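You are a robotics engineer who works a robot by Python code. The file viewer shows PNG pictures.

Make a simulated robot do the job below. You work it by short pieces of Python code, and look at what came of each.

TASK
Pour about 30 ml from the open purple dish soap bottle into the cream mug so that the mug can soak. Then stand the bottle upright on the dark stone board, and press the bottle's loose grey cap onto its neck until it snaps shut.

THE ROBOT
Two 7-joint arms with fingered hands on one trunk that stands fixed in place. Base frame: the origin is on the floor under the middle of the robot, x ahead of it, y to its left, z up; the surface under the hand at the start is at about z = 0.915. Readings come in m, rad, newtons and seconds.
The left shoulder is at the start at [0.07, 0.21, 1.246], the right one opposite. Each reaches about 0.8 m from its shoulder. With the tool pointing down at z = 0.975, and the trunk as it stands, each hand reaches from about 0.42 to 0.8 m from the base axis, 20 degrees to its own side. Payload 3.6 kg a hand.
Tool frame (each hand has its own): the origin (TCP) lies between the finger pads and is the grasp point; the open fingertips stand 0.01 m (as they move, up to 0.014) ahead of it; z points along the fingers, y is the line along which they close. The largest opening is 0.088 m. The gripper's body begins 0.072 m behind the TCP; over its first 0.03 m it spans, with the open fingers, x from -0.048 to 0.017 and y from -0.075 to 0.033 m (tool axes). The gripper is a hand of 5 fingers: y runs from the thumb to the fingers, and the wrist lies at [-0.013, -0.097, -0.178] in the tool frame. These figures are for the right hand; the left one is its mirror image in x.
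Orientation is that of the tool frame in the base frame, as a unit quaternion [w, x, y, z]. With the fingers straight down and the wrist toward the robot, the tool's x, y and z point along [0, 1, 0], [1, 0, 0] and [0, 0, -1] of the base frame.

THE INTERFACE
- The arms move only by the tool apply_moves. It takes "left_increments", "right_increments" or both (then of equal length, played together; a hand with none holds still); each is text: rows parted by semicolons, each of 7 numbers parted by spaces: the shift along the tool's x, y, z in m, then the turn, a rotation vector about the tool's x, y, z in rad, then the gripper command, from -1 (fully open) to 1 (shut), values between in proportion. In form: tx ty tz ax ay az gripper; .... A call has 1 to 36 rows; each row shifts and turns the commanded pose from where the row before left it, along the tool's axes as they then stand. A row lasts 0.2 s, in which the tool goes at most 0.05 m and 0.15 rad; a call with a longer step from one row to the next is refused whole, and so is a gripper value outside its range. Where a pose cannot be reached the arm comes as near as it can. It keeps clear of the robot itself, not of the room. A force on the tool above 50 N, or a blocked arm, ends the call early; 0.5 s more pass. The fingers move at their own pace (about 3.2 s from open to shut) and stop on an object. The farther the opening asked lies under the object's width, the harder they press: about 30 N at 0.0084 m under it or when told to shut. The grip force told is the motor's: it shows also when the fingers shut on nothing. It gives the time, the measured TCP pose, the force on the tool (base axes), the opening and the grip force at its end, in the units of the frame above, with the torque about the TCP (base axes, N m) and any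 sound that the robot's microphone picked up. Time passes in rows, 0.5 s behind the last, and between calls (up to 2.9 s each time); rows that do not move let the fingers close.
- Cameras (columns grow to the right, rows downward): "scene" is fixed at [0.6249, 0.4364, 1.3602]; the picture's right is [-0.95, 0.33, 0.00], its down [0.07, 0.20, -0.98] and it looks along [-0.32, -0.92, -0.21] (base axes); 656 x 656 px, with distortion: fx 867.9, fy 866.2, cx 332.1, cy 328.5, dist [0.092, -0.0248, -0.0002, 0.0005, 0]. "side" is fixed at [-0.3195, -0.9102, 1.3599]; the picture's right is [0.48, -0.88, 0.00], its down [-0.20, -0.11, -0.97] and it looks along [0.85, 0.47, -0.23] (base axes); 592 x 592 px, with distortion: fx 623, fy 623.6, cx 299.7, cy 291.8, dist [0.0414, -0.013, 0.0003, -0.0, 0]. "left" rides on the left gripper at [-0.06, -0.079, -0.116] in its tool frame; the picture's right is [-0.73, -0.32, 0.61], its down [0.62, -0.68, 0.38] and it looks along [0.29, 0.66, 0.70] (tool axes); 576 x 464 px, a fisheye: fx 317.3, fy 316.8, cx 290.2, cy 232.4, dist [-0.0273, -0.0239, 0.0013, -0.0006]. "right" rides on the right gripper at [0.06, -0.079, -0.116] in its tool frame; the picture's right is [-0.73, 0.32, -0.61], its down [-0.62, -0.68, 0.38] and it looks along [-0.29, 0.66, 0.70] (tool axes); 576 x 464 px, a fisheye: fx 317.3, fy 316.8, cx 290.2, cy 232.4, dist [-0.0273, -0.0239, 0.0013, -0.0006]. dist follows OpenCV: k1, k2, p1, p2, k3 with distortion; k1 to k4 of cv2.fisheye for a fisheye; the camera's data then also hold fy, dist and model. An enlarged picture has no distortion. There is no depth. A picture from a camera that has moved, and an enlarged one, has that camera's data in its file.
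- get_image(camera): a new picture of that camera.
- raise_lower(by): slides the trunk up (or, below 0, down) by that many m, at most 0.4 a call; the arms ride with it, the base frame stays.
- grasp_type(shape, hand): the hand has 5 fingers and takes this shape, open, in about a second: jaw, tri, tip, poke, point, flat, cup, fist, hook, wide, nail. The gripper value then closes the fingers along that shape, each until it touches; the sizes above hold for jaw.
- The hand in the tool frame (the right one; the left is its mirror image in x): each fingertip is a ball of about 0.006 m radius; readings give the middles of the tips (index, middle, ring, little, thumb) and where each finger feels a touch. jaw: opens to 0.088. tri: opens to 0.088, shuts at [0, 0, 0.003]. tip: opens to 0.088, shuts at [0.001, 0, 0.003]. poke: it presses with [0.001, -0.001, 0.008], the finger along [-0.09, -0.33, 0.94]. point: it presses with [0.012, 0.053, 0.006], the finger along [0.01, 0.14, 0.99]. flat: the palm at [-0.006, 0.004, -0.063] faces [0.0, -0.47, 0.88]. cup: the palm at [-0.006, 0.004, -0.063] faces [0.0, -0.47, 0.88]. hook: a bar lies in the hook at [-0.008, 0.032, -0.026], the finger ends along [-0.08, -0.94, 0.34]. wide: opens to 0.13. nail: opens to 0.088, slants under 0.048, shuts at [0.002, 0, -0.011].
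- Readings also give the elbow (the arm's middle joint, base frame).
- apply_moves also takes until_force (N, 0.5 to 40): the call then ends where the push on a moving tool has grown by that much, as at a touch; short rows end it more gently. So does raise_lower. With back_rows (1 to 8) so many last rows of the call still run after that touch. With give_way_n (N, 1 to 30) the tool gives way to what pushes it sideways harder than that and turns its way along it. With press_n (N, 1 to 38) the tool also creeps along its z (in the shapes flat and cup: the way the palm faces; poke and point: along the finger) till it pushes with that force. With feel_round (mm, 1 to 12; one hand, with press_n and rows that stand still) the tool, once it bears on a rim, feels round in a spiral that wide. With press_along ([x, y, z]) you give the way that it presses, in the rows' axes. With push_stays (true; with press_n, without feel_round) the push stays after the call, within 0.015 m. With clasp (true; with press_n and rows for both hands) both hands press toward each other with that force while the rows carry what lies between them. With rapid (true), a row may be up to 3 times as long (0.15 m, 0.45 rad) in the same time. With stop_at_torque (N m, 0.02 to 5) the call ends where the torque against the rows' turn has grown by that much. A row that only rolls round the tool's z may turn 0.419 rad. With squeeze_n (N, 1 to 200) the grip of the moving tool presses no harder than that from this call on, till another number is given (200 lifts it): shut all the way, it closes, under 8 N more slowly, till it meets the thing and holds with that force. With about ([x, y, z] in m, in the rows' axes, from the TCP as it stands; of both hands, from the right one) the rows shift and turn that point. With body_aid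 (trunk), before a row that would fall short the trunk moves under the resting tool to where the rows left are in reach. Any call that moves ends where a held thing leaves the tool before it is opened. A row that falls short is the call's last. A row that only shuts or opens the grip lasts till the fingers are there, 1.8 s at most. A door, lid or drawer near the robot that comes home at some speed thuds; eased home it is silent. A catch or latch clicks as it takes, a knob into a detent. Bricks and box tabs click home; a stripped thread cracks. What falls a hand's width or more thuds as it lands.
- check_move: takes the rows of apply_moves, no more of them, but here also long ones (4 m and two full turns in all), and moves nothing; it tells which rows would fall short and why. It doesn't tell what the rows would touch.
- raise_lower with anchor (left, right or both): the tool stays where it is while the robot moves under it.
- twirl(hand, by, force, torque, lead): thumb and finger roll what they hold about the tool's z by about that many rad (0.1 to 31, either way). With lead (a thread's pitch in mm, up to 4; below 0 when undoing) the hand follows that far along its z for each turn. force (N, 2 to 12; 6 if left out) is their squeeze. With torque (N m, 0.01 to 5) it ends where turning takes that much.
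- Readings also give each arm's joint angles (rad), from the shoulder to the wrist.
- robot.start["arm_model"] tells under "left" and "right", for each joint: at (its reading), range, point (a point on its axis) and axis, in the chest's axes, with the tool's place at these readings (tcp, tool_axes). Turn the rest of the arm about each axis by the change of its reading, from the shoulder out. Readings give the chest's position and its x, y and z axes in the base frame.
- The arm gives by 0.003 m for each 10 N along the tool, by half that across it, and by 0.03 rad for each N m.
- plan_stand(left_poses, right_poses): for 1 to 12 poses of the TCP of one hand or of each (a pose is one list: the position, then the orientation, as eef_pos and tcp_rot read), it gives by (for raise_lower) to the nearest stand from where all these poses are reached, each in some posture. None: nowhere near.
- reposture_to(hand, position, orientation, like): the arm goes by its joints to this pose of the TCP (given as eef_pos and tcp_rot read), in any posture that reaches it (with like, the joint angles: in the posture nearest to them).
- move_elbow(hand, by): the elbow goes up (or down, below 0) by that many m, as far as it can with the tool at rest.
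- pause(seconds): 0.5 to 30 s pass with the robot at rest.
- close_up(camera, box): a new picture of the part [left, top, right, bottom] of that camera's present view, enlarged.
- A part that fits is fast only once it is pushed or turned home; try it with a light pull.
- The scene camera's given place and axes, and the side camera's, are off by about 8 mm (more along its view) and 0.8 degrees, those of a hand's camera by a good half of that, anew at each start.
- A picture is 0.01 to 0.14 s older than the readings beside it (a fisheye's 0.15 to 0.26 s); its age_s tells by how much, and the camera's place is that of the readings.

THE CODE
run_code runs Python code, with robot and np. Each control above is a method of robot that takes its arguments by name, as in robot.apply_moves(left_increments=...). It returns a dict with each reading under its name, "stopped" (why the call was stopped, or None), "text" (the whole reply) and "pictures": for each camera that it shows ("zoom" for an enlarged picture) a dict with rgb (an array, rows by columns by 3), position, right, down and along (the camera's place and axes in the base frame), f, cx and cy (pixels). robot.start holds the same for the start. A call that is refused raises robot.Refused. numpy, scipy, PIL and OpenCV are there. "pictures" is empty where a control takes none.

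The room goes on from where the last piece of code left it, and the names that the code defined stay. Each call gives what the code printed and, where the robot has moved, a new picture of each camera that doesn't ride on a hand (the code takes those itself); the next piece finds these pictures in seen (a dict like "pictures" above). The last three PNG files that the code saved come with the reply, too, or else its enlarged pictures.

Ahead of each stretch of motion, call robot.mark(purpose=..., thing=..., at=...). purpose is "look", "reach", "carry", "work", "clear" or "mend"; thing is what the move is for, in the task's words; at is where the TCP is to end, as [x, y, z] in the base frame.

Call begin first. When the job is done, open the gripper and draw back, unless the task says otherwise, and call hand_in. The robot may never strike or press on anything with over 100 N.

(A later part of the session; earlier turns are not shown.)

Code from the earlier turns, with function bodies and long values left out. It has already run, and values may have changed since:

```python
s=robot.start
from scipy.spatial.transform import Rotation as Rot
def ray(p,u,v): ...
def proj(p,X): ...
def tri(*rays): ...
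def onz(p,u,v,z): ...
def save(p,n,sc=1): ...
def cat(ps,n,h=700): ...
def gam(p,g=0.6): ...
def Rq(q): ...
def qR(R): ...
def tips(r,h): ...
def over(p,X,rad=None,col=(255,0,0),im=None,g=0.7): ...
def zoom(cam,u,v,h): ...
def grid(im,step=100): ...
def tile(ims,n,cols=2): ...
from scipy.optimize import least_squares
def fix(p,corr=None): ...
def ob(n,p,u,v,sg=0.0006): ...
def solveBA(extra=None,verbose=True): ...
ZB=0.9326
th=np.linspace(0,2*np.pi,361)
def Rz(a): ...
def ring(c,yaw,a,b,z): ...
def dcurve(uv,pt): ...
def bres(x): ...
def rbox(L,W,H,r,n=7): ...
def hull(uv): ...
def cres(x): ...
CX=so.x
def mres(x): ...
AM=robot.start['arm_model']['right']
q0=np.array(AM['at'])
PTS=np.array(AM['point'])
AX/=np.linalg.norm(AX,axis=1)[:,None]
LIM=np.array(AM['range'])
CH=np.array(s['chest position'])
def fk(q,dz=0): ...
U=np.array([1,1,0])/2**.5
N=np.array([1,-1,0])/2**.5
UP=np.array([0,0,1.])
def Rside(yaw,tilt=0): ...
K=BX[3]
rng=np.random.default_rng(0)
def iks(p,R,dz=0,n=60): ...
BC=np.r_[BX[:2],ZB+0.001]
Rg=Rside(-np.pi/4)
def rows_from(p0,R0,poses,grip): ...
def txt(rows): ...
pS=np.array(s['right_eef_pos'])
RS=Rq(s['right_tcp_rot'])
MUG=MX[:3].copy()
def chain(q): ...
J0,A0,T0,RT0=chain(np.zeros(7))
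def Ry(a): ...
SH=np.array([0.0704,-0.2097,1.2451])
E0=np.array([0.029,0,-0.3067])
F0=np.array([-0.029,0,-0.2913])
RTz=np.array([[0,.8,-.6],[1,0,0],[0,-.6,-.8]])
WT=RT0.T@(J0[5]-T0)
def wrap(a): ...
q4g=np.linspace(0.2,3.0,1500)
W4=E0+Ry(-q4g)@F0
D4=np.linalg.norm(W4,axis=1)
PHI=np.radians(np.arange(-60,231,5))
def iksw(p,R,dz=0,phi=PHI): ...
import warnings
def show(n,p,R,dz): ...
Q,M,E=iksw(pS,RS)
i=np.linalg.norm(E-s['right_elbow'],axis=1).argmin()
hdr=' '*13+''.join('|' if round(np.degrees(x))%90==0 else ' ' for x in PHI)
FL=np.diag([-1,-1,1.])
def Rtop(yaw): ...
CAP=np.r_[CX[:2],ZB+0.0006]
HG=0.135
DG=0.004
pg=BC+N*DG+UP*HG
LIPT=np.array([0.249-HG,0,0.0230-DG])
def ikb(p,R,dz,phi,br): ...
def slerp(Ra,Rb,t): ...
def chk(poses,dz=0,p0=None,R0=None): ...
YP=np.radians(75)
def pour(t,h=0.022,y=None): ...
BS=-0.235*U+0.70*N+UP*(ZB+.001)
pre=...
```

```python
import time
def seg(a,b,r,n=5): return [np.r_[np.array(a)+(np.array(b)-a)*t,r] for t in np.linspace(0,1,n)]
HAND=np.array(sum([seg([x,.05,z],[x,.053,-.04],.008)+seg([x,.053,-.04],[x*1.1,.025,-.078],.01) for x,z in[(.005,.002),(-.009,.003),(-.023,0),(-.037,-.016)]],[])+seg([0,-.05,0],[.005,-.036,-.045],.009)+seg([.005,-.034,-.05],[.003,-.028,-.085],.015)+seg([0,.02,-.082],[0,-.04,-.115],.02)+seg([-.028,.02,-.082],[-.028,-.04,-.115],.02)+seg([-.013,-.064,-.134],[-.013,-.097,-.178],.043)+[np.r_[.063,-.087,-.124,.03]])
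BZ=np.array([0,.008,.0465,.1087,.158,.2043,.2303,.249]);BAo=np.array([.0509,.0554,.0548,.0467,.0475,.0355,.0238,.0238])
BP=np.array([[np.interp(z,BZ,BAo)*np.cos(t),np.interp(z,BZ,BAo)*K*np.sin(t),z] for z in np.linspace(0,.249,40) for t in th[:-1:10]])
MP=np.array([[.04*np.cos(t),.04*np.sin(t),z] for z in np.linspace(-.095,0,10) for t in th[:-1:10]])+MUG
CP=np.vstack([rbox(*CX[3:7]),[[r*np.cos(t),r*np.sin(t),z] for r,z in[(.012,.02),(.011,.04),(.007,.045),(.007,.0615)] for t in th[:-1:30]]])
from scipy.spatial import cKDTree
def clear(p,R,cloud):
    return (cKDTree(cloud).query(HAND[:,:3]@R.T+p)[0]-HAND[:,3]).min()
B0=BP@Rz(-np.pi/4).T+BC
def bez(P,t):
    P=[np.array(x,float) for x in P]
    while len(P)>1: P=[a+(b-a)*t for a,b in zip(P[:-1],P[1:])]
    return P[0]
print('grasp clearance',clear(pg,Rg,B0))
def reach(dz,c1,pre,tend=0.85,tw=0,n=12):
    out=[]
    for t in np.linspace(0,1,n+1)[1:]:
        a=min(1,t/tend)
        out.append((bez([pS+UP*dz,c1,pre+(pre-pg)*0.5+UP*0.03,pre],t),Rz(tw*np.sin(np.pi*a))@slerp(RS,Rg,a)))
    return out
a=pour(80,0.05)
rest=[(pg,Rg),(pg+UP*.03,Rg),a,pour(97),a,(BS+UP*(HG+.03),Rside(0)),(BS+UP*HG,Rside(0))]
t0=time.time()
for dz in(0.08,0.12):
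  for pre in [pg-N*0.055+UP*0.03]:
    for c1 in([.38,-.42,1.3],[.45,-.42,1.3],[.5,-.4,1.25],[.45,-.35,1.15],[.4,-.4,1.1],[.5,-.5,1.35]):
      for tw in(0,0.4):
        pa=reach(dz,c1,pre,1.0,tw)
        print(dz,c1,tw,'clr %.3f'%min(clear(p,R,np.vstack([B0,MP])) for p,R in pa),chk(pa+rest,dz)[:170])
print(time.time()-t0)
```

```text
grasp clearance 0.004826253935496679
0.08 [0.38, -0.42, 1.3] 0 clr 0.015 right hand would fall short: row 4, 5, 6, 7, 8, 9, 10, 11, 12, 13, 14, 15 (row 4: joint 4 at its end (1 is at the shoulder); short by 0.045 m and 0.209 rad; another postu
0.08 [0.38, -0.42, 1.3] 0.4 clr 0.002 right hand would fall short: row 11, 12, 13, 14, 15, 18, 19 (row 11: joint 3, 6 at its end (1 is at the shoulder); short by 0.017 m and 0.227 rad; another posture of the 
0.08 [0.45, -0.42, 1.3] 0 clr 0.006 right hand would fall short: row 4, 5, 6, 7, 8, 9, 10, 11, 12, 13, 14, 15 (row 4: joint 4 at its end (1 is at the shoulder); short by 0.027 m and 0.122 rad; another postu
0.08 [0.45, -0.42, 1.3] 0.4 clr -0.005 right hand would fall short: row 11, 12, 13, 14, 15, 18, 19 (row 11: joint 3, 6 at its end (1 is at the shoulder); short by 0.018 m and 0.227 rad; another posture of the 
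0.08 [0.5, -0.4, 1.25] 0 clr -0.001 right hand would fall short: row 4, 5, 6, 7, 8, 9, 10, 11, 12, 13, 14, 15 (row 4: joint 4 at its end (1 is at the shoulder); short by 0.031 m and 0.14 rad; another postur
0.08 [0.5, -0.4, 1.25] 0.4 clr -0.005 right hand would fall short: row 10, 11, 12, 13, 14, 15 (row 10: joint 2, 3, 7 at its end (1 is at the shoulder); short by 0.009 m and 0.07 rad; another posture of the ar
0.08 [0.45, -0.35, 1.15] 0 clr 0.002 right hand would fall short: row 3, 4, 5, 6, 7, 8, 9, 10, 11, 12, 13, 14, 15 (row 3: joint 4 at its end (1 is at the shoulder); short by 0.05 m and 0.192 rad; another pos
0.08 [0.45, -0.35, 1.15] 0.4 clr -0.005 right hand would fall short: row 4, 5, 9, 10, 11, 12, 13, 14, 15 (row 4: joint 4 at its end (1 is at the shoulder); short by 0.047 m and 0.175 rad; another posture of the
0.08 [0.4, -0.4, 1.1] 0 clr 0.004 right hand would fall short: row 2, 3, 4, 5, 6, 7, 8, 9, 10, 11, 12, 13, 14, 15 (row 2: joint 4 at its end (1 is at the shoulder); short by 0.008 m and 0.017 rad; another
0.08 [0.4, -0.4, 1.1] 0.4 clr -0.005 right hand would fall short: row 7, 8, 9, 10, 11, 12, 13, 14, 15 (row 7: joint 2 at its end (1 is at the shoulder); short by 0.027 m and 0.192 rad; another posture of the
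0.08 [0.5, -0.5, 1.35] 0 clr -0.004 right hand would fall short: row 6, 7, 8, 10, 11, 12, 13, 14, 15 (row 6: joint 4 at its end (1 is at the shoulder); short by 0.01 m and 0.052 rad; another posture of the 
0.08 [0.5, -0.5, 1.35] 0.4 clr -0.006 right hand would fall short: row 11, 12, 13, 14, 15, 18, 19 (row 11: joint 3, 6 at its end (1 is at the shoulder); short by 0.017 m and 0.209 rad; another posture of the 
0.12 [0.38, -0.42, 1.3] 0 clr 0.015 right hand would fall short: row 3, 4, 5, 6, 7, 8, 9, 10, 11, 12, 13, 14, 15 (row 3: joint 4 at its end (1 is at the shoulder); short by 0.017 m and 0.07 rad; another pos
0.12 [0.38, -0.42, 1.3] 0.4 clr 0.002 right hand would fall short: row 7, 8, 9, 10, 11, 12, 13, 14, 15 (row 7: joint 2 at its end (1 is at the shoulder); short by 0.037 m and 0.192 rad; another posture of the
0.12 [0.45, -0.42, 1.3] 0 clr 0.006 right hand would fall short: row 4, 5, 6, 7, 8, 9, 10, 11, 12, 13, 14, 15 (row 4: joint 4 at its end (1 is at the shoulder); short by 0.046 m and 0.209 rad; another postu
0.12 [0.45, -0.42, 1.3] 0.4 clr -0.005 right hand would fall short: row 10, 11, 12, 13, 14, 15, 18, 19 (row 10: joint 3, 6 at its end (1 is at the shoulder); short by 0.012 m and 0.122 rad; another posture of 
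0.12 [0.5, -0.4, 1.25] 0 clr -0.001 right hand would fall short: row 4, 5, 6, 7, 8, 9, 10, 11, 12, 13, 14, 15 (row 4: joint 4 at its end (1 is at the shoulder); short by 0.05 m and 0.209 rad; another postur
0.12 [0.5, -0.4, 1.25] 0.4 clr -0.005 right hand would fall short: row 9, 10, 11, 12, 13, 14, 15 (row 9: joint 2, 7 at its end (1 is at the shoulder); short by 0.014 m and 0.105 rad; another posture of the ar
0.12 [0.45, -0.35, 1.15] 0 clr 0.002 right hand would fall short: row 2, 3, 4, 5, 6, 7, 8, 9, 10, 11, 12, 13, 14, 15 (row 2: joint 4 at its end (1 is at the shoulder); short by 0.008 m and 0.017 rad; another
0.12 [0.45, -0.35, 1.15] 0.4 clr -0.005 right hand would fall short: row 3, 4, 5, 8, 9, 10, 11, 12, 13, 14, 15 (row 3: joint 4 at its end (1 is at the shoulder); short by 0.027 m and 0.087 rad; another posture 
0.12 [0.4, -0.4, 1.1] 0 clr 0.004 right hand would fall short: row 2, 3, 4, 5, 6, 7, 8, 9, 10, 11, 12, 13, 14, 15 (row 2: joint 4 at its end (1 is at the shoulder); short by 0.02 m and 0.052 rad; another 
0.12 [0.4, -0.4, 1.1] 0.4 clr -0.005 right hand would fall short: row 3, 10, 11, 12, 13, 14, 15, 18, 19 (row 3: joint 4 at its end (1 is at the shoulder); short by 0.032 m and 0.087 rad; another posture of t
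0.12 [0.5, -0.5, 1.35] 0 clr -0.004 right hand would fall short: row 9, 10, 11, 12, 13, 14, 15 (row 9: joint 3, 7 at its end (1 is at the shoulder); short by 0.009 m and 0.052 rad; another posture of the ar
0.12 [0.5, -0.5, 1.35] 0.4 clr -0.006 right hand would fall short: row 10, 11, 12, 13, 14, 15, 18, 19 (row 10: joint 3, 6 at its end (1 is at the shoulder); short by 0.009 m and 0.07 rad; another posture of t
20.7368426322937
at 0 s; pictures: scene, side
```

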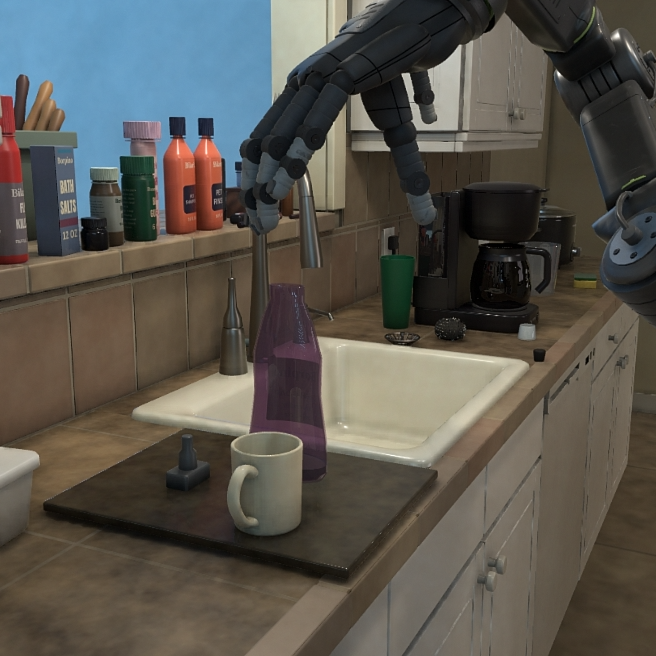

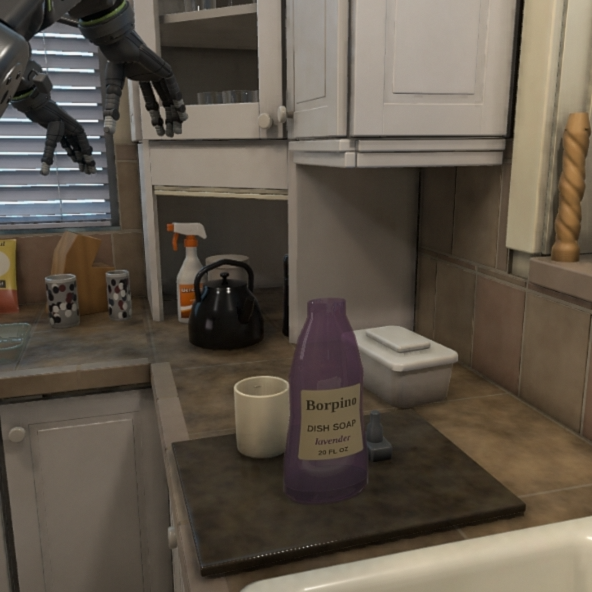

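```python
def RE(yaw,tilt): return Rside(np.radians(yaw),np.radians(tilt))@FL
HG=0.13;DG=0.004
pg=BC+N*DG+UP*HG;RgE=RE(-45,0)
LIPE=np.array([-(0.249-HG),0,0.0230-DG])
def pourE(t,h=0.022,y=-55):
    R=RE(y,t);return MUG+UP*h-R@LIPE,R
def jac(q):
    js,ax,t,R=chain(q);return np.vstack([np.cross(ax,t-js).T,ax.T]),t,R
def simik(q,p0,R0,poses,dz=0):
    q=q.copy();out=[];p,R=p0,R0
    for p1,R1 in poses:
        n=int(max(np.linalg.norm(p1-p)/.015,np.linalg.norm(Rot.from_matrix(R.T@R1).as_rotvec())/.06))+1
        worst=0;mm=9
        for t in np.linspace(0,1,n+1)[1:]:
            pt=p+(p1-p)*t-CH-UP*dz;Rt=slerp(R,R1,t)
            for it in range(3):
                J,tc,Rc=jac(q);e=np.r_[pt-tc,Rot.from_matrix(Rt@Rc.T).as_rotvec()]
                w=np.ones(7)
                for k in range(2):
                    Jw=J*w;dq=w*(Jw.T@np.linalg.solve(Jw@Jw.T+1e-4*np.eye(6),e))
                    hit=((q+dq<LIM[:,0])|(q+dq>LIM[:,1]))
                    if not hit.any():break
                    w[hit]=0.02
                q=np.clip(q+dq,LIM[:,0],LIM[:,1])
            worst=max(worst,np.linalg.norm(e));mm=min(mm,np.minimum(q-LIM[:,0],LIM[:,1]-q).min())
        out.append(np.r_[q,fk(q,dz)[2][3],worst,mm]);p,R=p1,R1
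    return np.array(out)
Rc=Rtop(np.pi/4);Rn=Rtop(np.pi/2)
for dz in(0,0.1):
    pre=pg-N*0.06+UP*0.05
    a=pourE(80,0.05)
    ps=BS+UP*HG
    path=[(pre,RgE),(pg,RgE),(pg+UP*.03,RgE),(np.array([.25,-.48,1.14]),RE(-50,30)),a,pourE(97),a,(np.array([.26,-.52,1.14]),RE(-70,30)),(ps+UP*.03,RE(-90,0)),(ps,RE(-90,0)),(ps+[0,.06,.08],RE(-90,15)),(CAP+UP*.16,slerp(Rc,RE(-90,0),0.2)),(CAP+UP*.014,Rc),(CAP+UP*.29,slerp(Rc,Rn,.7)),(BS+UP*.29,Rn),(BS+UP*.24,Rn)]
    print(dz,chk(path,dz))
    print(simik(q0,pS+UP*dz,RS,path,dz).round(2))
```

```text
0 right hand would fall short: row 1, 2, 3, 4, 5, 8, 9 (row 1: joint 4 at its end (1 is at the shoulder); short by 0.21 m and 1.012 rad; another posture of the arm reaches the last pose; with body_aid the robot looks for a place from which the rows are in reach)
[[ 1.39  2.48 -2.    2.24 -1.95 -0.51  1.69 -0.15 -0.42  1.27  0.05  0.  ]
 [ 1.53  2.25 -2.14  1.98 -1.93 -0.57  1.68 -0.1  -0.46  1.24  0.    0.13]
 [ 1.48  2.29 -2.03  2.03 -1.93 -0.5   1.72 -0.11 -0.46  1.25  0.    0.28]
 [-0.24  2.57 -1.35  2.51 -1.35 -1.26  2.04  0.13 -0.4   1.48  0.14  0.  ]
 [ 1.53  2.08 -1.51  2.48 -1.55  0.9   2.88 -0.05 -0.49  1.25  0.1   0.  ]
 [ 1.55  2.   -1.51  2.27 -1.19  1.03  2.75 -0.03 -0.5   1.25  0.    0.07]
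 [ 1.52  2.08 -1.5   2.48 -1.55  0.9   2.88 -0.05 -0.49  1.25  0.    0.03]
 [ 1.53  2.54 -1.59  2.51 -2.47  0.61  2.91 -0.17 -0.41  1.25  0.04  0.  ]
 [ 2.85  2.57 -2.1   2.01 -2.86  0.7   1.9   0.02 -0.4   1.01  0.12  0.  ]
 [ 2.86  2.57 -2.12  1.92 -2.86  0.61  1.88  0.02 -0.4   1.01  0.14  0.  ]
 [ 2.8   2.56 -2.12  2.38 -2.86  1.26  2.22  0.   -0.4   1.01  0.13  0.  ]
 [ 2.97  2.31 -2.31  1.77 -2.71  1.41  3.    0.06 -0.45  1.05  0.23  0.  ]
 [ 2.97  2.57 -2.22  1.72 -2.72  1.41  3.    0.05 -0.4   1.    0.29  0.  ]
 [ 2.95  1.45 -2.57  1.19 -1.53  1.33  3.    0.1  -0.51  1.29  0.71  0.  ]
 [ 2.97  1.42 -2.57  0.81 -1.3   1.41  2.45  0.11 -0.51  1.3   0.09  0.  ]
 [ 2.95  1.65 -2.41  1.01 -1.56  1.41  2.53  0.09 -0.52  1.24  0.08  0.  ]]
0.1 right hand would fall short: row 1, 2, 3, 4, 5, 6, 8, 9 (row 1: joint 4 at its end (1 is at the shoulder); short by 0.293 m and 1.169 rad; another posture of the arm reaches the last pose; with body_aid the robot looks for a place from which the rows are in reach)
[[ 1.69  2.41 -2.39  2.04 -2.13 -0.59  1.64 -0.14 -0.43  1.3   0.06  0.  ]
 [ 2.04  2.34 -2.55  1.73 -2.39 -0.54  1.86 -0.1  -0.44  1.23  0.    0.01]
 [ 1.97  2.35 -2.44  1.82 -2.37 -0.49  1.88 -0.11 -0.44  1.25  0.    0.05]
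 [ 1.29  2.54 -2.02  2.5  -1.09 -0.2   1.13 -0.16 -0.4   1.4   0.    0.01]
 [ 0.18  2.11 -0.98  2.42  0.02 -0.15  1.26  0.06 -0.49  1.48  0.02  0.  ]
 [-0.    2.15 -0.83  2.22  0.14  0.26  1.39  0.09 -0.48  1.5   0.    0.13]
 [ 0.18  2.1  -0.98  2.42  0.03 -0.15  1.24  0.06 -0.49  1.48  0.    0.09]
 [ 0.74  2.27 -1.74  2.51 -0.68 -0.85  1.17 -0.05 -0.46  1.47  0.02  0.  ]
 [ 0.78  1.67 -1.75  1.89 -0.54 -1.4   0.94  0.07 -0.52  1.34  0.    0.01]
 [ 1.37  1.6  -2.38  1.8  -0.56 -1.41  0.99  0.08 -0.52  1.32  0.01  0.  ]
 [ 1.49  1.94 -2.07  2.25 -0.29 -1.24  0.57 -0.02 -0.51  1.34  0.    0.03]
 [ 1.72  1.57 -2.01  1.69  0.7  -1.05  1.04  0.1  -0.52  1.34  0.    0.15]
 [ 1.43  1.36 -2.18  1.34  0.8  -0.5   1.48  0.15 -0.51  1.32  0.    0.38]
 [ 1.95  1.65 -1.74  1.47  1.49 -1.13  0.05  0.08 -0.52  1.34  0.    0.28]
 [ 2.02  1.9  -1.63  1.4   1.68 -1.33 -0.51  0.01 -0.51  1.31  0.    0.08]
 [ 2.01  1.94 -1.78  1.42  1.71 -1.19 -0.55 -0.   -0.51  1.3   0.    0.12]]
at 0 s; pictures: scene, side
```

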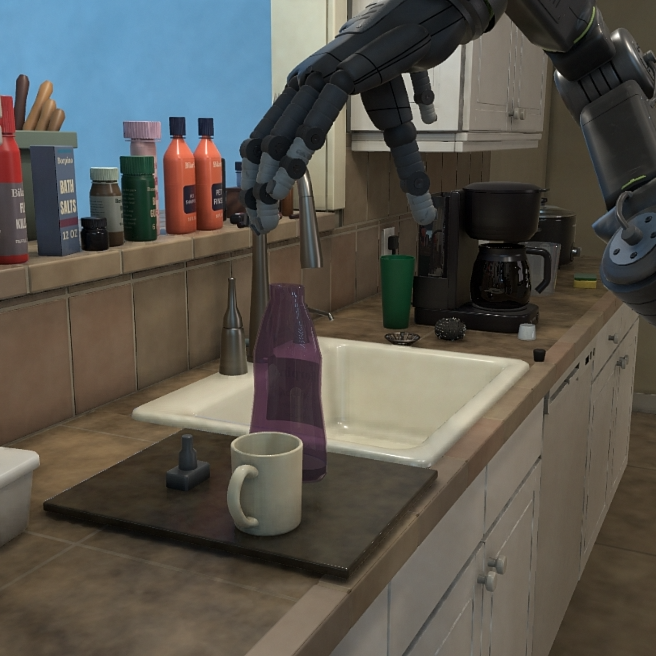

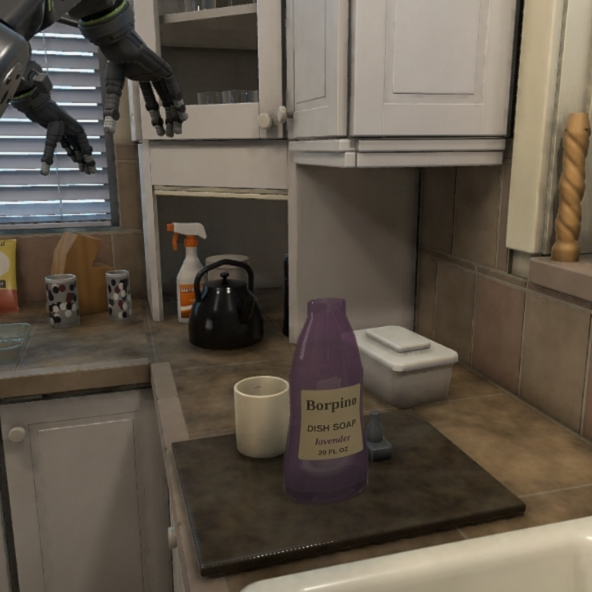

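```python
HG=0.135;DG=0.004
pg=BC+N*DG+UP*HG
LIPT=np.array([0.249-HG,0,0.0230-DG])
OBST=np.vstack([B0,MP]);TREE=cKDTree(OBST)
def clr(p,R,tree=None): return ((tree or TREE).query(HAND[:,:3]@R.T+p)[0]-HAND[:,3]).min()
a=pour(80,0.05)
rest=[(pg,Rg),(pg+UP*.03,Rg),a,pour(97),a,(BS+UP*(HG+.03),Rside(0)),(BS+UP*HG,Rside(0))]
for dz in(0.1,):
  for phi in(15,40):
    pre=pg-N*0.085+UP*0.02
    qe=ikb(pre,Rg,dz,phi,1);print(qe)
    path=[fk(q0+(qe-q0)*t,dz)[:2] for t in np.linspace(0,1,13)[1:-1]]+[(pre,Rg)]
    print(np.array([np.r_[p,clr(p,R)] for p,R in path]).round(3))
    print(chk(path+rest,dz));print(simik(q0,pS+UP*dz,RS,path+rest,dz).round(2))
```

```text
[-0.4526 -0.1165  0.5747  2.1723  1.8501  0.8953 -0.2012]
[[ 0.36  -0.301  1.467  0.375]
 [ 0.399 -0.277  1.458  0.38 ]
 [ 0.43  -0.261  1.456  0.353]
 [ 0.455 -0.258  1.456  0.302]
 [ 0.474 -0.272  1.455  0.25 ]
 [ 0.489 -0.303  1.446  0.201]
 [ 0.495 -0.349  1.422  0.159]
 [ 0.489 -0.404  1.38   0.132]
 [ 0.466 -0.459  1.32   0.116]
 [ 0.421 -0.505  1.245  0.047]
 [ 0.353 -0.534  1.165 -0.007]
 [ 0.263 -0.539  1.089  0.044]]
right hand would fall short: row 15, 16, 17, 18 (row 15: joint 1, 5 at its end (1 is at the shoulder); short by 0.017 m and 0.995 rad; another posture of the arm reaches the last pose; with body_aid the robot looks for a place from which the rows are in reach)
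[[ 0.54  2.06  0.19  2.03  2.22 -1.2   0.39  0.02 -0.48  1.49  0.    0.04]
 [ 0.47  1.88  0.19  2.04  2.21 -0.99  0.32  0.05 -0.5   1.45  0.    0.25]
 [ 0.45  1.69  0.16  2.05  2.18 -0.8   0.26  0.08 -0.51  1.39  0.    0.46]
 [ 0.44  1.33  0.22  2.07  1.97 -0.76  0.33  0.12 -0.51  1.3   0.    0.45]
 [ 0.3   1.11  0.32  2.08  1.88 -0.6   0.31  0.14 -0.49  1.23  0.    0.43]
 [ 0.19  0.91  0.39  2.09  1.8  -0.41  0.3   0.13 -0.46  1.17  0.    0.42]
 [ 0.07  0.75  0.43  2.11  1.68 -0.19  0.34  0.11 -0.43  1.13  0.    0.41]
 [ 0.04  0.44  0.53  2.12  1.23 -0.15  0.62  0.11 -0.35  1.08  0.    0.39]
 [ 0.07  0.09  0.69  2.13  1.02 -0.19  0.63  0.12 -0.25  1.04  0.    0.38]
 [ 0.12 -0.21  0.88  2.14  0.86 -0.17  0.6   0.12 -0.17  1.04  0.    0.19]
 [ 0.12 -0.4   1.05  2.16 -0.03 -0.09  1.37  0.12 -0.11  1.06  0.    0.  ]
 [-0.21 -0.39  0.85  2.17 -1.37 -0.53  2.81  0.03 -0.11  1.06  0.01  0.  ]
 [-0.03 -0.18  0.87  1.88 -1.41 -0.56  2.84  0.08 -0.18  1.04  0.    0.05]
 [-0.02 -0.17  0.87  1.97 -1.26 -0.58  2.66  0.08 -0.18  1.04  0.    0.22]
 [-1.15  1.12  1.05  1.73  1.54 -0.81  0.01 -0.02 -0.5   1.29  0.    0.  ]
 [-1.15  1.12  1.04  1.93  1.06 -0.9   0.3  -0.02 -0.5   1.29  0.    0.  ]
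 [-1.09  1.1   1.02  1.73  1.51 -0.84  0.01 -0.03 -0.49  1.28  0.    0.01]
 [-0.53  0.41  0.9   1.66  1.97 -0.1   0.26 -0.05 -0.35  1.1   0.    0.07]
 [-0.38  0.31  0.97  1.57  1.96 -0.26  0.1  -0.02 -0.33  1.07  0.    0.68]]
[-0.6221  0.2204  0.3619  2.1723  1.9691  1.2672 -0.0538]
[[ 0.365 -0.3    1.464  0.375]
 [ 0.408 -0.275  1.451  0.38 ]
 [ 0.443 -0.258  1.443  0.349]
 [ 0.472 -0.254  1.438  0.297]
 [ 0.494 -0.266  1.431  0.247]
 [ 0.51  -0.295  1.416  0.201]
 [ 0.517 -0.338  1.389  0.164]
 [ 0.509 -0.391  1.346  0.141]
 [ 0.483 -0.446  1.289  0.126]
 [ 0.433 -0.494  1.222  0.061]
 [ 0.359 -0.527  1.151 -0.007]
 [ 0.263 -0.539  1.089  0.044]]
right hand would fall short: row 15, 16, 17, 18 (row 15: joint 1, 5 at its end (1 is at the shoulder); short by 0.017 m and 0.995 rad; another posture of the arm reaches the last pose; with body_aid the robot looks for a place from which the rows are in reach)
[[ 0.52  2.07  0.19  2.03  2.22 -1.18  0.41  0.02 -0.48  1.49  0.    0.05]
 [ 0.42  1.91  0.2   2.04  2.2  -0.95  0.36  0.05 -0.5   1.46  0.    0.27]
 [ 0.33  1.75  0.19  2.05  2.19 -0.73  0.31  0.08 -0.51  1.41  0.    0.46]
 [ 0.33  1.56  0.13  2.07  2.13 -0.53  0.3   0.1  -0.52  1.35  0.    0.45]
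 [ 0.21  1.3   0.22  2.08  1.94 -0.39  0.39  0.11 -0.51  1.28  0.    0.43]
 [ 0.05  1.17  0.27  2.09  1.82 -0.14  0.45  0.1  -0.49  1.23  0.    0.42]
 [-0.2   1.2   0.28  2.11  1.89  0.29  0.44  0.08 -0.5   1.24  0.    0.41]
 [-0.3   1.06  0.26  2.12  1.99  0.54  0.3   0.06 -0.48  1.2   0.    0.39]
 [-0.38  0.89  0.26  2.13  2.03  0.76  0.2   0.03 -0.45  1.16  0.    0.38]
 [-0.47  0.7   0.27  2.14  2.03  0.96  0.12 -0.01 -0.41  1.13  0.    0.36]
 [-0.56  0.51  0.29  2.16  2.03  1.17  0.06 -0.05 -0.37  1.11  0.    0.24]
 [-0.66  0.32  0.31  2.17  2.01  1.37 -0.01 -0.08 -0.32  1.1   0.    0.04]
 [-0.44  0.44  0.32  1.88  2.09  1.29  0.02 -0.02 -0.35  1.09  0.    0.05]
 [-0.45  0.46  0.36  1.97  2.15  1.31 -0.07 -0.02 -0.35  1.09  0.    0.1 ]
 [-1.15  1.12  1.05  1.73  1.54 -0.81  0.01 -0.02 -0.5   1.29  0.5   0.  ]
 [-1.15  1.12  1.04  1.93  1.06 -0.9   0.3  -0.02 -0.5   1.29  0.    0.  ]
 [-1.09  1.1   1.02  1.73  1.51 -0.84  0.01 -0.03 -0.49  1.28  0.    0.01]
 [-0.53  0.41  0.9   1.66  1.97 -0.1   0.26 -0.05 -0.35  1.1   0.    0.07]
 [-0.38  0.31  0.97  1.57  1.96 -0.26  0.1  -0.02 -0.33  1.07  0.    0.68]]
at 0 s; pictures: scene, side
```

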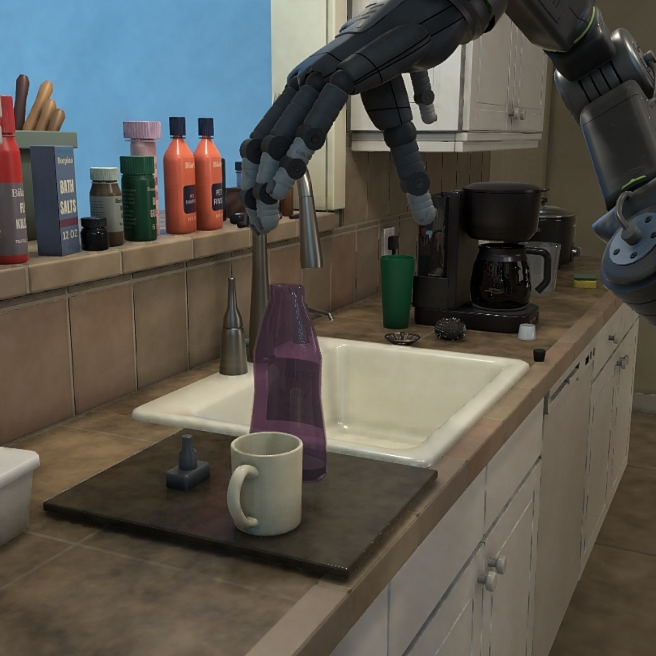

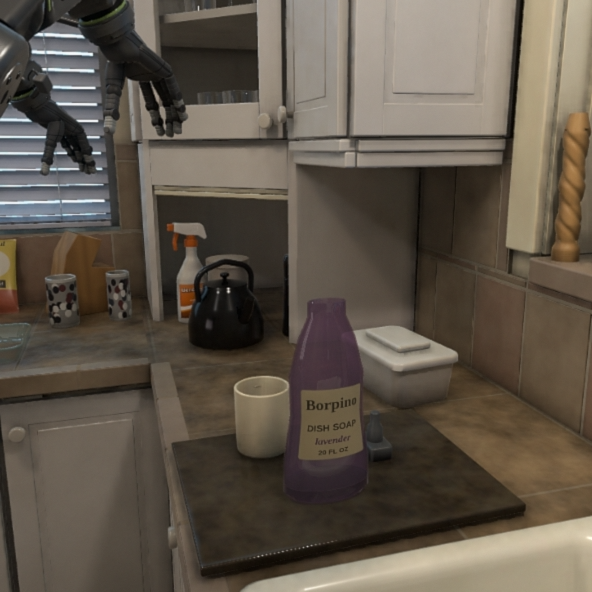

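```python
def Rx(a): return Rot.from_rotvec([a,0,0]).as_matrix()
def pourR(t,y,roll,h=0.022):
    R=Rside(np.radians(y),np.radians(t))@Rx(np.radians(-roll));return MUG+UP*h-R@LIPT,R
def best(p,R,dz,br,cond=lambda Q:Q[...,1]<1.45):
    Q,M,E=iksw(p,R,dz);m=np.where(cond(Q[:,br])&(PHI<np.radians(150))&(PHI>0),M[:,br],-9);k,i=np.unravel_index(m.argmax(),m.shape)
    return 'm %.2f phi %d'%(m[k,i],round(np.degrees(PHI[i]))),Q[k,br,i].round(2),E[i].round(2)
for dz in(0,0.06,0.12):
    for y in(60,80,100):
        for roll in(0,18):
            print(dz,y,roll,*best(*pourR(96,y,roll),dz,0))
for dz in(0,0.15):
    for y in(0,20,45):
        print('neck',dz,y,*best(BS+UP*.25,Rtop(np.radians(y)),dz,0),'|',*best(BS+UP*.25,Rtop(np.radians(y)),dz,0,lambda Q:Q[...,1]>1.6))
```

```text
0 60 0 m 0.02 phi 70 [-0.99  1.06  1.27  2.11  1.03 -1.39  0.51] [-0.03 -0.49  1.17]
0 60 18 m 0.22 phi 60 [-0.83  0.78  1.17  2.29  0.78 -1.18  0.42] [-0.07 -0.44  1.1 ]
0 80 0 m 0.17 phi 70 [-0.92  1.14  1.21  1.9   1.25 -1.25  0.07] [-0.01 -0.5   1.17]
0 80 18 m 0.37 phi 60 [-0.78  0.88  1.16  2.03  1.18 -1.02 -0.08] [-0.05 -0.46  1.11]
0 100 0 m 0.22 phi 75 [-0.93  1.29  1.15  1.68  1.55 -1.15 -0.37] [ 0.03 -0.51  1.2 ]
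0 100 18 m 0.39 phi 65 [-0.76  1.06  1.09  1.75  1.63 -0.98 -0.59] [-0.01 -0.49  1.14]
0.06 60 0 m 0.15 phi 75 [-1.    1.01  1.1   2.1   0.91 -1.23  0.55] [-0.04 -0.48  1.22]
0.06 60 18 m 0.27 phi 50 [-0.62  0.59  0.98  2.25  0.64 -1.15  0.24] [-0.06 -0.4   1.1 ]
0.06 80 0 m 0.26 phi 70 [-0.8   1.06  0.99  1.89  1.14 -1.15  0.04] [-0.01 -0.49  1.2 ]
0.06 80 18 m 0.43 phi 55 [-0.64  0.75  1.    1.99  1.09 -0.98 -0.2 ] [-0.04 -0.44  1.13]
0.06 100 0 m 0.35 phi 75 [-0.73  1.22  0.87  1.67  1.46 -1.06 -0.41] [ 0.03 -0.5   1.23]
0.06 100 18 m 0.48 phi 65 [-0.67  0.98  0.91  1.71  1.59 -0.91 -0.69] [-0.01 -0.48  1.17]
0.12 60 0 m 0.26 phi 75 [-0.89  0.95  0.87  2.05  0.77 -1.13  0.54] [-0.04 -0.47  1.25]
0.12 60 18 m 0.35 phi 45 [-0.55  0.44  0.87  2.16  0.54 -1.02  0.11] [-0.05 -0.36  1.13]
0.12 80 0 m 0.37 phi 70 [-0.7   0.99  0.8   1.84  1.04 -1.05  0.  ] [-0.01 -0.48  1.24]
0.12 80 18 m 0.55 phi 55 [-0.6   0.66  0.87  1.91  1.04 -0.86 -0.3 ] [-0.04 -0.42  1.17]
0.12 100 0 m 0.46 phi 80 [-0.69  1.19  0.68  1.62  1.45 -0.91 -0.46] [ 0.03 -0.5   1.28]
0.12 100 18 m 0.56 phi 65 [-0.59  0.91  0.76  1.63  1.58 -0.83 -0.81] [-0.01 -0.46  1.21]
neck 0 0 m -0.42 phi 75 [-1.58  1.41  1.94  1.66  0.94 -1.82  1.29] [ 0.05 -0.52  1.26] | m 0.27 phi 130 [ 0.22  2.27 -0.6   1.66  1.58 -1.14  1.51] [ 0.05 -0.46  1.43]
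neck 0 20 m -0.25 phi 70 [-1.31  1.33  1.75  1.7   1.   -1.66  0.95] [ 0.03 -0.51  1.24] | m 0.36 phi 120 [ 0.46  2.21 -0.71  1.7   1.53 -1.03  1.15] [ 0.01 -0.47  1.41]
neck 0 45 m -0.09 phi 65 [-1.18  1.27  1.69  1.66  1.18 -1.5   0.47] [ 0.01 -0.51  1.22] | m 0.43 phi 105 [ 0.8   2.11 -0.86  1.66  1.61 -0.99  0.56] [-0.02 -0.48  1.36]
neck 0.15 0 m -0.07 phi 145 [ 3.04  0.98  2.45  1.73  1.35 -0.82  1.9 ] [ 0.11 -0.47  1.55] | m 0.46 phi 135 [ 0.06  2.06 -0.71  1.73  1.27 -0.95  1.85] [ 0.08 -0.49  1.52]
neck 0.15 20 m 0.06 phi 80 [-1.05  1.2   1.13  1.77  0.83 -1.36  1.12] [ 0.   -0.5   1.34] | m 0.56 phi 125 [ 0.46  2.01 -0.99  1.77  1.15 -0.84  1.49] [ 0.04 -0.5   1.5 ]
neck 0.15 45 m 0.19 phi 70 [-0.87  1.08  1.11  1.73  0.98 -1.22  0.51] [-0.01 -0.49  1.31] | m 0.59 phi 105 [ 1.21  1.97 -1.47  1.73  1.23 -0.8   0.76] [-0.02 -0.5   1.43]
at 0 s; pictures: none, as the robot has not moved
```

```python
KS=[np.array([[0,-a[2],a[1]],[a[2],0,-a[0]],[-a[1],a[0],0]]) for a in AX];K2=[k@k for k in KS];I3=np.eye(3)
TCP0=np.array(AM['tcp']);TA0=np.array(AM['tool_axes']).T
def chain(q):
    R=I3;t=np.zeros(3);js=np.empty((7,3));ax=np.empty((7,3));d=q-q0;sn=np.sin(d);cs=1-np.cos(d)
    for i in range(7):
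        js[i]=R@PTS[i]+t;ax[i]=R@AX[i]
        R=R@(I3+sn[i]*KS[i]+cs[i]*K2[i]);t=js[i]-R@PTS[i]
    return js,ax,R@TCP0+t,R@TA0
def lg(R): 
    v=np.array([R[2,1]-R[1,2],R[0,2]-R[2,0],R[1,0]-R[0,1]])/2;n=np.linalg.norm(v);return v*(np.arctan2(n,(np.trace(R)-1)/2)/max(n,1e-9))
def fsim(q,poses,dz):
    out=[];err=[];el=[]
    for p,R in poses:
        for it in range(2):
            js,ax,t,Rc_=chain(q);r=t-js
            J=np.array([ax[:,1]*r[:,2]-ax[:,2]*r[:,1],ax[:,2]*r[:,0]-ax[:,0]*r[:,2],ax[:,0]*r[:,1]-ax[:,1]*r[:,0],*ax.T])
            e=np.r_[p-CH-UP*dz-t,lg(R@Rc_.T)]
            q=q+J.T@np.linalg.solve(J@J.T+2e-4*np.eye(6),e)
        out.append(q);err.append(np.linalg.norm(e));el.append(js[3])
    return np.array(out),np.array(err),np.array(el)
RV=lg(Rg@RS.T)
def reach2(x,dz,n=28):
    pre=pg-N*0.035+UP*x[12]
    P=[pS+UP*dz,x[0:3],x[3:6],pre-N*x[13]+UP*x[14]-U*x[15],pre];V=[np.zeros(3),RV/3+x[6:9]*5,RV*2/3+x[9:12]*5,RV,RV]
    ts=np.linspace(0,1,n+1)[1:];Bm=np.array([(1-ts)**4,4*(1-ts)**3*ts,6*(1-ts)**2*ts**2,4*(1-ts)*ts**3,ts**4]).T
    return list(zip(Bm@np.array(P),Rot.from_rotvec(Bm@np.array(V)).as_matrix()@RS))
def cost(x,dz,verbose=False):
    pa=reach2(x,dz)+[(pg,Rg)];Q,er,el=fsim(q0,pa,dz)
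    Pp=np.array([pS+UP*dz]+[p for p,R in pa]);L=np.linalg.norm(np.diff(Pp,axis=0),axis=1).sum()
    Rs=[RS]+[R for p,R in pa];A=sum(np.linalg.norm(lg(a.T@b)) for a,b in zip(Rs[:-1],Rs[1:]))
    m=np.minimum(Q-LIM[:,0],LIM[:,1]-Q);m[:,1]=np.minimum(m[:,1],Q[:,1]+0.15);m[:2]+=0.1
    c=np.array([clr(p,R) for p,R in pa[10:-1]]);need=np.interp(np.linalg.norm(Pp[11:-1]-pg,axis=1),[.04,.1],[.014,.028])
    pen=(np.maximum(0,0.15-m)**2).sum()*5+(np.maximum(0,need-c)**2).sum()*3000+(er**2).sum()*100
    dq=np.diff(np.vstack([q0,Q]),axis=0)
    br=max(0,Q[-1,5]+0.3)*2
    if verbose: print('L %.2f A %.2f pen %.3f dq %.2f'%(L,A,pen,(dq**2).sum()),Q[-1].round(2),c.min())
    return L+0.1*A+pen+0.1*(dq**2).sum()+br
def cem(dz,it=35,n=50):
    mu=np.r_[.45,-.3,1.33+dz,.45,-.42,1.25,np.zeros(6),.015,.07,.04,.02];C=np.diag(np.r_[[.06]*6,[.08]*6,.01,.02,.02,.02]**2)
    bx,bc=None,1e9
    for k in range(it):
        X=rng.multivariate_normal(mu,C,n);c=np.array([cost(x,dz) for x in X]);i=c.argsort()[:n//5]
        if c[i[0]]<bc: bx,bc=X[i[0]],c[i[0]]
        Dd=X[i]-mu;C=0.75*C+0.25*Dd.T@Dd/len(i);mu=X[i].mean(0)
    return bx,bc
t0=time.time();SOL={}
for dz in(0,0.05):
    x,c=cem(dz);SOL[dz]=x;print(dz,c,x.round(3),time.time()-t0);cost(x,dz,True)
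    a=pourR(80,80,10,0.05)
    rest=[(pg,Rg),(pg+UP*.03,Rg),a,pourR(97,80,10),a,(BS+UP*(HG+.03),Rside(0)),(BS+UP*HG,Rside(0))]
    print(chk(reach2(x,dz)+rest,dz))
```

```text
0 3.5176091906846922 [ 0.211 -0.314  1.464  0.488 -0.528  1.41  -0.086 -0.095 -0.062  0.296  0.061  0.325  0.061 -0.101  0.181  0.035] 11.532279253005981
L 0.60 A 2.95 pen 2.478 dq 1.45 [ 2.71  2.66 -2.67  2.15 -0.87 -1.36  2.84] 0.02215724539180308
right hand would fall short: row 26, 27, 28, 29, 30, 31 (row 26: joint 2, 6 at its end (1 is at the shoulder); short by 0.009 m and 0.017 rad; another posture of the arm reaches the last pose; with body_aid the robot looks for a place from which the rows are in reach)
0.05 4.531262294481336 [ 0.453 -0.493  1.495  0.385 -0.624  1.349 -0.303 -0.005 -0.02  -0.018  0.218  0.269  0.088 -0.037  0.058  0.009] 24.55940008163452
L 0.60 A 3.03 pen 3.464 dq 1.61 [ 2.69  2.67 -2.76  2.03 -0.96 -1.33  3.01] 0.026543106693420325
right hand would fall short: row 26, 27, 28, 29, 30, 31, 34, 35 (row 26: joint 2, 3, 6 at its end (1 is at the shoulder); short by 0.007 m and 0.052 rad; another posture of the arm reaches the last pose; with body_aid the robot looks for a place from which the rows are in reach)
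at 0 s; pictures: scene, side
```

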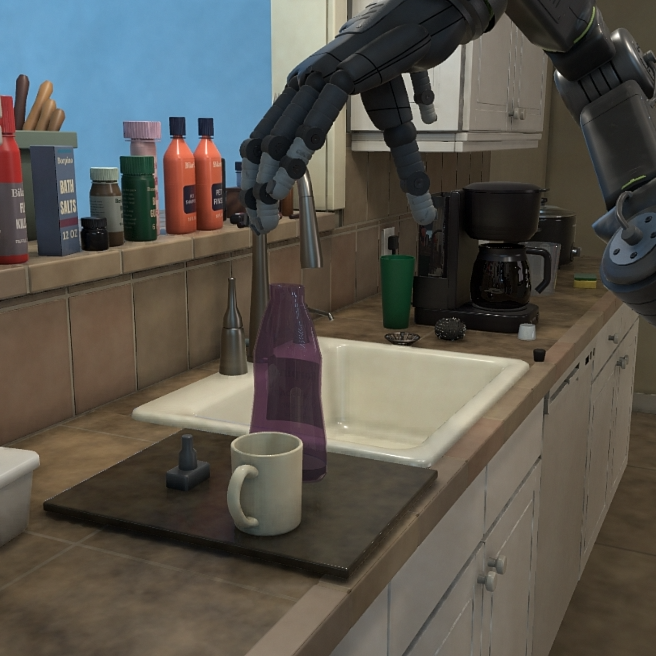

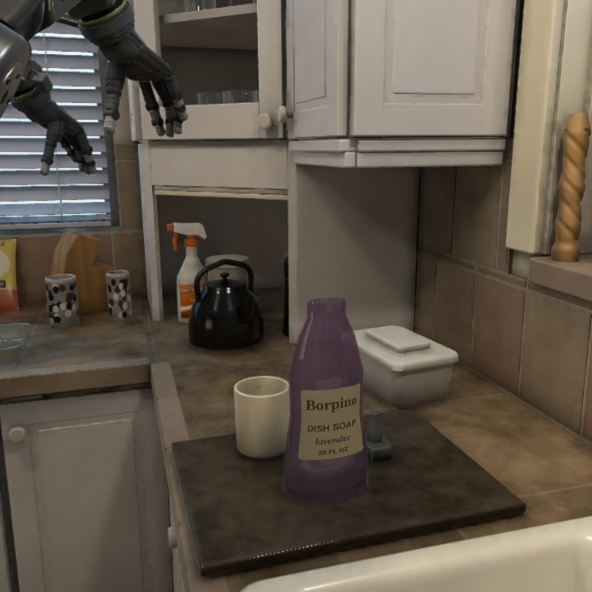

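```python
def cost2(x,dz,qt):
    pa=reach2(x,dz)+[(pg,Rg)];Q,er,el=fsim(q0,pa,dz)
    Pp=np.array([pS+UP*dz]+[p for p,R in pa]);L=np.linalg.norm(np.diff(Pp,axis=0),axis=1).sum()
    Rs=[RS]+[R for p,R in pa];A=sum(np.linalg.norm(lg(a.T@b)) for a,b in zip(Rs[:-1],Rs[1:]))
    m=np.minimum(Q-LIM[:,0],LIM[:,1]-Q);m[:,1]=np.minimum(m[:,1],Q[:,1]+0.3);m[:2]+=0.1
    c=np.array([clr(p,R) for p,R in pa[10:-1]]);need=np.interp(np.linalg.norm(Pp[11:-1]-pg,axis=1),[.04,.1],[.014,.028])
    pen=(np.maximum(0,0.13-m)**2).sum()*5+(np.maximum(0,need-c)**2).sum()*3000+(er**2).sum()*100
    dq=np.diff(np.vstack([q0,Q]),axis=0)
    return L+0.1*A+pen+0.05*(dq**2).sum()+np.maximum(0,np.abs(Q[-1]-qt)-0.4).sum()
def init(dz,br_,phi):
    pre=pg-N*0.06+UP*0.03;qe=ikb(pre,Rg,dz,phi,br_);ts=np.linspace(0,1,29)[1:]
    ref=[fk(q0+(qe-q0)*min(1,t/0.85),dz)[:2] for t in ts]
    f=lambda y:np.concatenate([np.r_[p-a,0.1*lg(R@b.T)] for (p,R),(a,b) in zip(reach2(np.r_[y,.015,.07,.04,.02],dz),ref)])
    return np.r_[least_squares(f,np.r_[.45,-.3,1.33,.45,-.42,1.25,np.zeros(6)]).x,.015,.07,.04,.02]
def cem(dz,mu,qt,it=60,n=50):
    C=np.diag(np.r_[[.04]*6,[.04]*6,.01,.02,.02,.02]**2);bx,bc=None,1e9
    for k in range(it):
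        X=rng.multivariate_normal(mu,C,n);c=np.array([cost2(x,dz,qt) for x in X]);i=c.argsort()[:n//5]
        if c[i[0]]<bc: bx,bc=X[i[0]],c[i[0]]
        Dd=X[i]-mu;C=0.75*C+0.25*Dd.T@Dd/len(i);mu=X[i].mean(0)
    return bx,bc
for dz in(0,0.05):
    x,c=cem(dz,init(dz,1,5),ikb(pg,Rg,dz,10,0));SOL[dz]=x;print(dz,c,x.round(3));cost(x,dz,True)
    print(chk(reach2(x,dz)+rest,dz))
    pa=reach2(x,dz);Q,er,el=fsim(q0,pa,dz);print(np.c_[[p for p,R in pa],Q,el+CH+UP*dz][::3].round(2))
```

```text
0 1.4740935194893627 [ 0.436 -0.271  1.215  0.592 -0.433  1.835  0.025  0.114  0.254  0.234 -0.066  0.299  0.032 -0.088  0.241  0.041]
L 0.81 A 3.29 pen 0.647 dq 1.31 [ 0.09 -0.17  0.9   2.15 -0.97 -0.65  2.23] 0.019864898887880816
right hand would fall short: row 19, 20, 21, 22, 23, 24, 25, 26, 27, 28, 29, 30, 31 (row 19: joint 2, 5 at its end (1 is at the shoulder); short by 0.017 m and 0.087 rad; another posture of the arm reaches the last pose; with body_aid the robot looks for a place from which the rows are in reach)
[[ 0.33 -0.32  1.36  0.6   2.15  0.16  2.03  2.23 -1.34  0.42 -0.   -0.46  1.4 ]
 [ 0.38 -0.32  1.36  0.54  1.93  0.14  1.94  2.24 -1.19  0.29  0.04 -0.5   1.36]
 [ 0.42 -0.34  1.4   0.55  1.76  0.15  1.8   2.25 -1.03  0.24  0.06 -0.51  1.31]
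 [ 0.45 -0.38  1.45  0.75  1.38  0.24  1.77  1.84 -1.03  0.51  0.13 -0.51  1.23]
 [ 0.46 -0.43  1.48  0.53  1.22  0.55  1.88  1.4  -0.89  0.87  0.14 -0.5   1.18]
 [ 0.44 -0.49  1.47  0.44  1.03  0.7   2.07  0.79 -0.95  1.32  0.15 -0.48  1.12]
 [ 0.41 -0.54  1.42  0.4   0.79  0.75  2.25  0.24 -1.14  1.55  0.17 -0.44  1.07]
 [ 0.37 -0.58  1.33  0.3   0.5   0.78  2.37 -0.21 -1.2   1.66  0.17 -0.37  1.  ]
 [ 0.33 -0.59  1.21  0.16  0.15  0.82  2.4  -0.58 -1.06  1.82  0.14 -0.28  0.95]
 [ 0.3  -0.57  1.1   0.02 -0.19  0.87  2.34 -0.87 -0.75  2.12  0.09 -0.17  0.94]]
0.05 1.5591857664223512 [ 0.51  -0.141  1.37   0.625 -0.738  1.687  0.029  0.032  0.339  0.342  0.015  0.066  0.043 -0.035  0.236  0.019]
L 0.86 A 3.36 pen 0.463 dq 1.48 [-0.06 -0.11  0.81  2.03 -1.16 -0.68  2.59] 0.020274573398539206
every row is in reach
[[ 0.34 -0.31  1.43  0.55  2.16  0.22  2.02  2.24 -1.29  0.4   0.   -0.46  1.46]
 [ 0.41 -0.3   1.43  0.38  1.94  0.26  1.91  2.27 -1.03  0.25  0.05 -0.49  1.41]
 [ 0.46 -0.35  1.45  0.41  1.72  0.21  1.77  2.24 -0.86  0.27  0.08 -0.51  1.35]
 [ 0.49 -0.42  1.47  0.48  1.3   0.42  1.74  1.72 -0.91  0.67  0.13 -0.51  1.24]
 [ 0.48 -0.5   1.48  0.3   1.15  0.67  1.83  1.23 -0.83  1.16  0.12 -0.5   1.2 ]
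 [ 0.46 -0.56  1.45  0.26  0.97  0.77  2.    0.64 -0.97  1.61  0.13 -0.47  1.15]
 [ 0.42 -0.59  1.4   0.23  0.76  0.8   2.18  0.17 -1.17  1.82  0.14 -0.44  1.1 ]
 [ 0.37 -0.6   1.32  0.12  0.49  0.81  2.33 -0.25 -1.22  1.92  0.12 -0.37  1.04]
 [ 0.32 -0.59  1.22 -0.03  0.16  0.78  2.37 -0.65 -1.07  2.09  0.08 -0.28  1.  ]
 [ 0.3  -0.57  1.11 -0.14 -0.14  0.78  2.25 -1.02 -0.78  2.42  0.05 -0.19  0.99]]
at 0 s; pictures: scene, side
```

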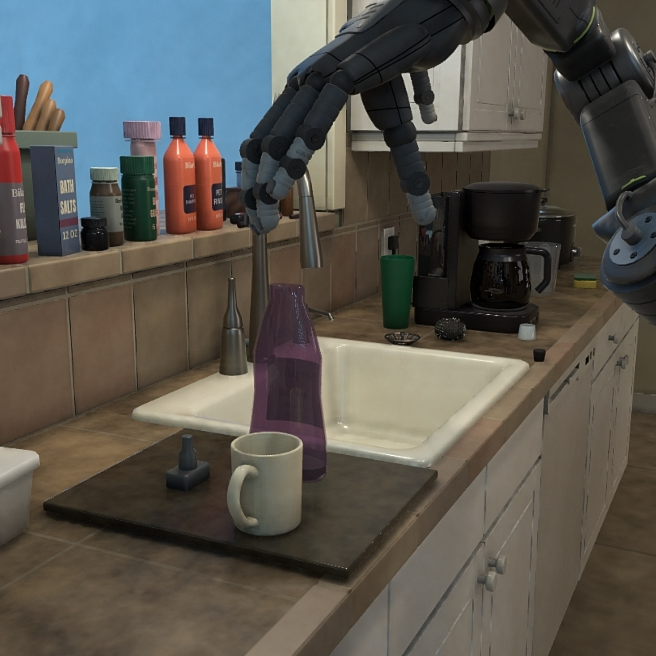

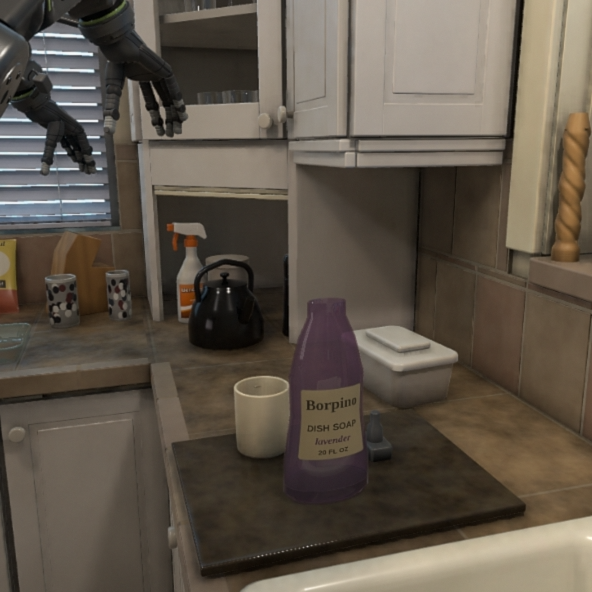

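```python
res=[]
for dz in(0,0.05):
  for uu in(-0.19,-0.15,-0.1):
    for nn in(0.58,0.61,0.64):
      for zz in(1.14,1.2,1.27):
        for yw in(-45,-25):
          p=uu*U+nn*N+UP*zz;R=Rside(np.radians(yw))
          for phi in(10,25):
            qe=ikb(p,R,dz,phi,0);m=np.minimum(qe-LIM[:,0],LIM[:,1]-qe).min()
            if m<0.06: continue
            pa=[fk(q0+(qe-q0)*t,dz)[:2] for t in np.linspace(0,1,41)];Pp=np.array([a for a,b in pa])
            L=np.linalg.norm(np.diff(Pp,axis=0),axis=1).sum();d=(Pp[-1]-Pp[0]);d/=np.linalg.norm(d)
            dev=np.linalg.norm(np.cross(Pp-Pp[0],d),axis=1).max()
            res.append([L+np.linalg.norm(p-(pg-N*.04+UP*.02))+.045,dz,uu,nn,zz,yw,phi,m,dev,min(clr(a,b) for a,b in pa),*qe])
res=np.array(sorted(res));print(res[res[:,9]>0.025][:30].round(2))
```

```text
[[  0.7    0.05  -0.1    0.58   1.14 -45.    10.     0.09   0.19   0.04  -0.24   0.08   0.27   2.36  -1.24  -1.33   2.54]
 [  0.71   0.05  -0.19   0.64   1.27 -45.    10.     0.08   0.17   0.05   0.09   0.31   0.7    2.42  -0.7   -1.33   1.99]]
at 0 s; pictures: none, as the robot has not moved
```

```python
def st(r,full=False):
    global LAST
    LAST=r
    print('stopped',r['stopped'])
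    print('\n'.join(l for l in r['text'].split('\n') if not l.startswith('left_')))
def cur(): return np.array(LAST['right_eef_pos']),Rq(LAST['right_tcp_rot'])
p1=-0.193*U+0.64*N+UP*1.272
qe=ikb(p1,Rg,0.06,8,0);print(qe)
robot.mark(purpose='reach',thing='purple dish soap bottle',at=pg.tolist())
st(robot.raise_lower(by=0.06))
try:
    st(robot.reposture_to(hand='right',position=p1.tolist(),orientation=[float(v) for v in qR(Rg)],like=qe.tolist()))
except robot.Refused as e: print('refused',e)
```

```text
[ 0.0899  0.2664  0.7233  2.4116 -0.7042 -1.2796  1.9858]
stopped None
t: 1.2
right_eef_pos: [0.3112, -0.3286, 1.4411]
right_tcp_rot: [-0.001, 0.707, 0.708, 0.0]
right_force: [0.4, 0.0, 0.0]
right_wrist_torque: [-0.02, -0.03, 0.0]
right_opening: 0.0877
right_gripper_force: 0.1
right_shape: jaw
right_fingertips: [[0.0048, 0.049, 0.0018], [-0.0087, 0.0496, 0.0035], [-0.0227, 0.0492, 0.0], [-0.0353, 0.0482, -0.0155], [-0.0001, -0.0499, 0.0008]]
right_joint angles: [0.621, 2.239, 0.18, 2.016, 2.238, -1.407, 0.459]
right_elbow: [-0.0187, -0.4483, 1.4821]
trunk travel left (down, up): [-0.841, 0.099]
chest position: [0.0007, -0.0016, 1.3065]
chest axes: [[1.0, 0.0, -0.0014], [0.0, 1.0, 0.0013], [0.0014, -0.0013, 1.0]]
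refused it found no way there; nothing moved
at 1 s; pictures: scene, side
```

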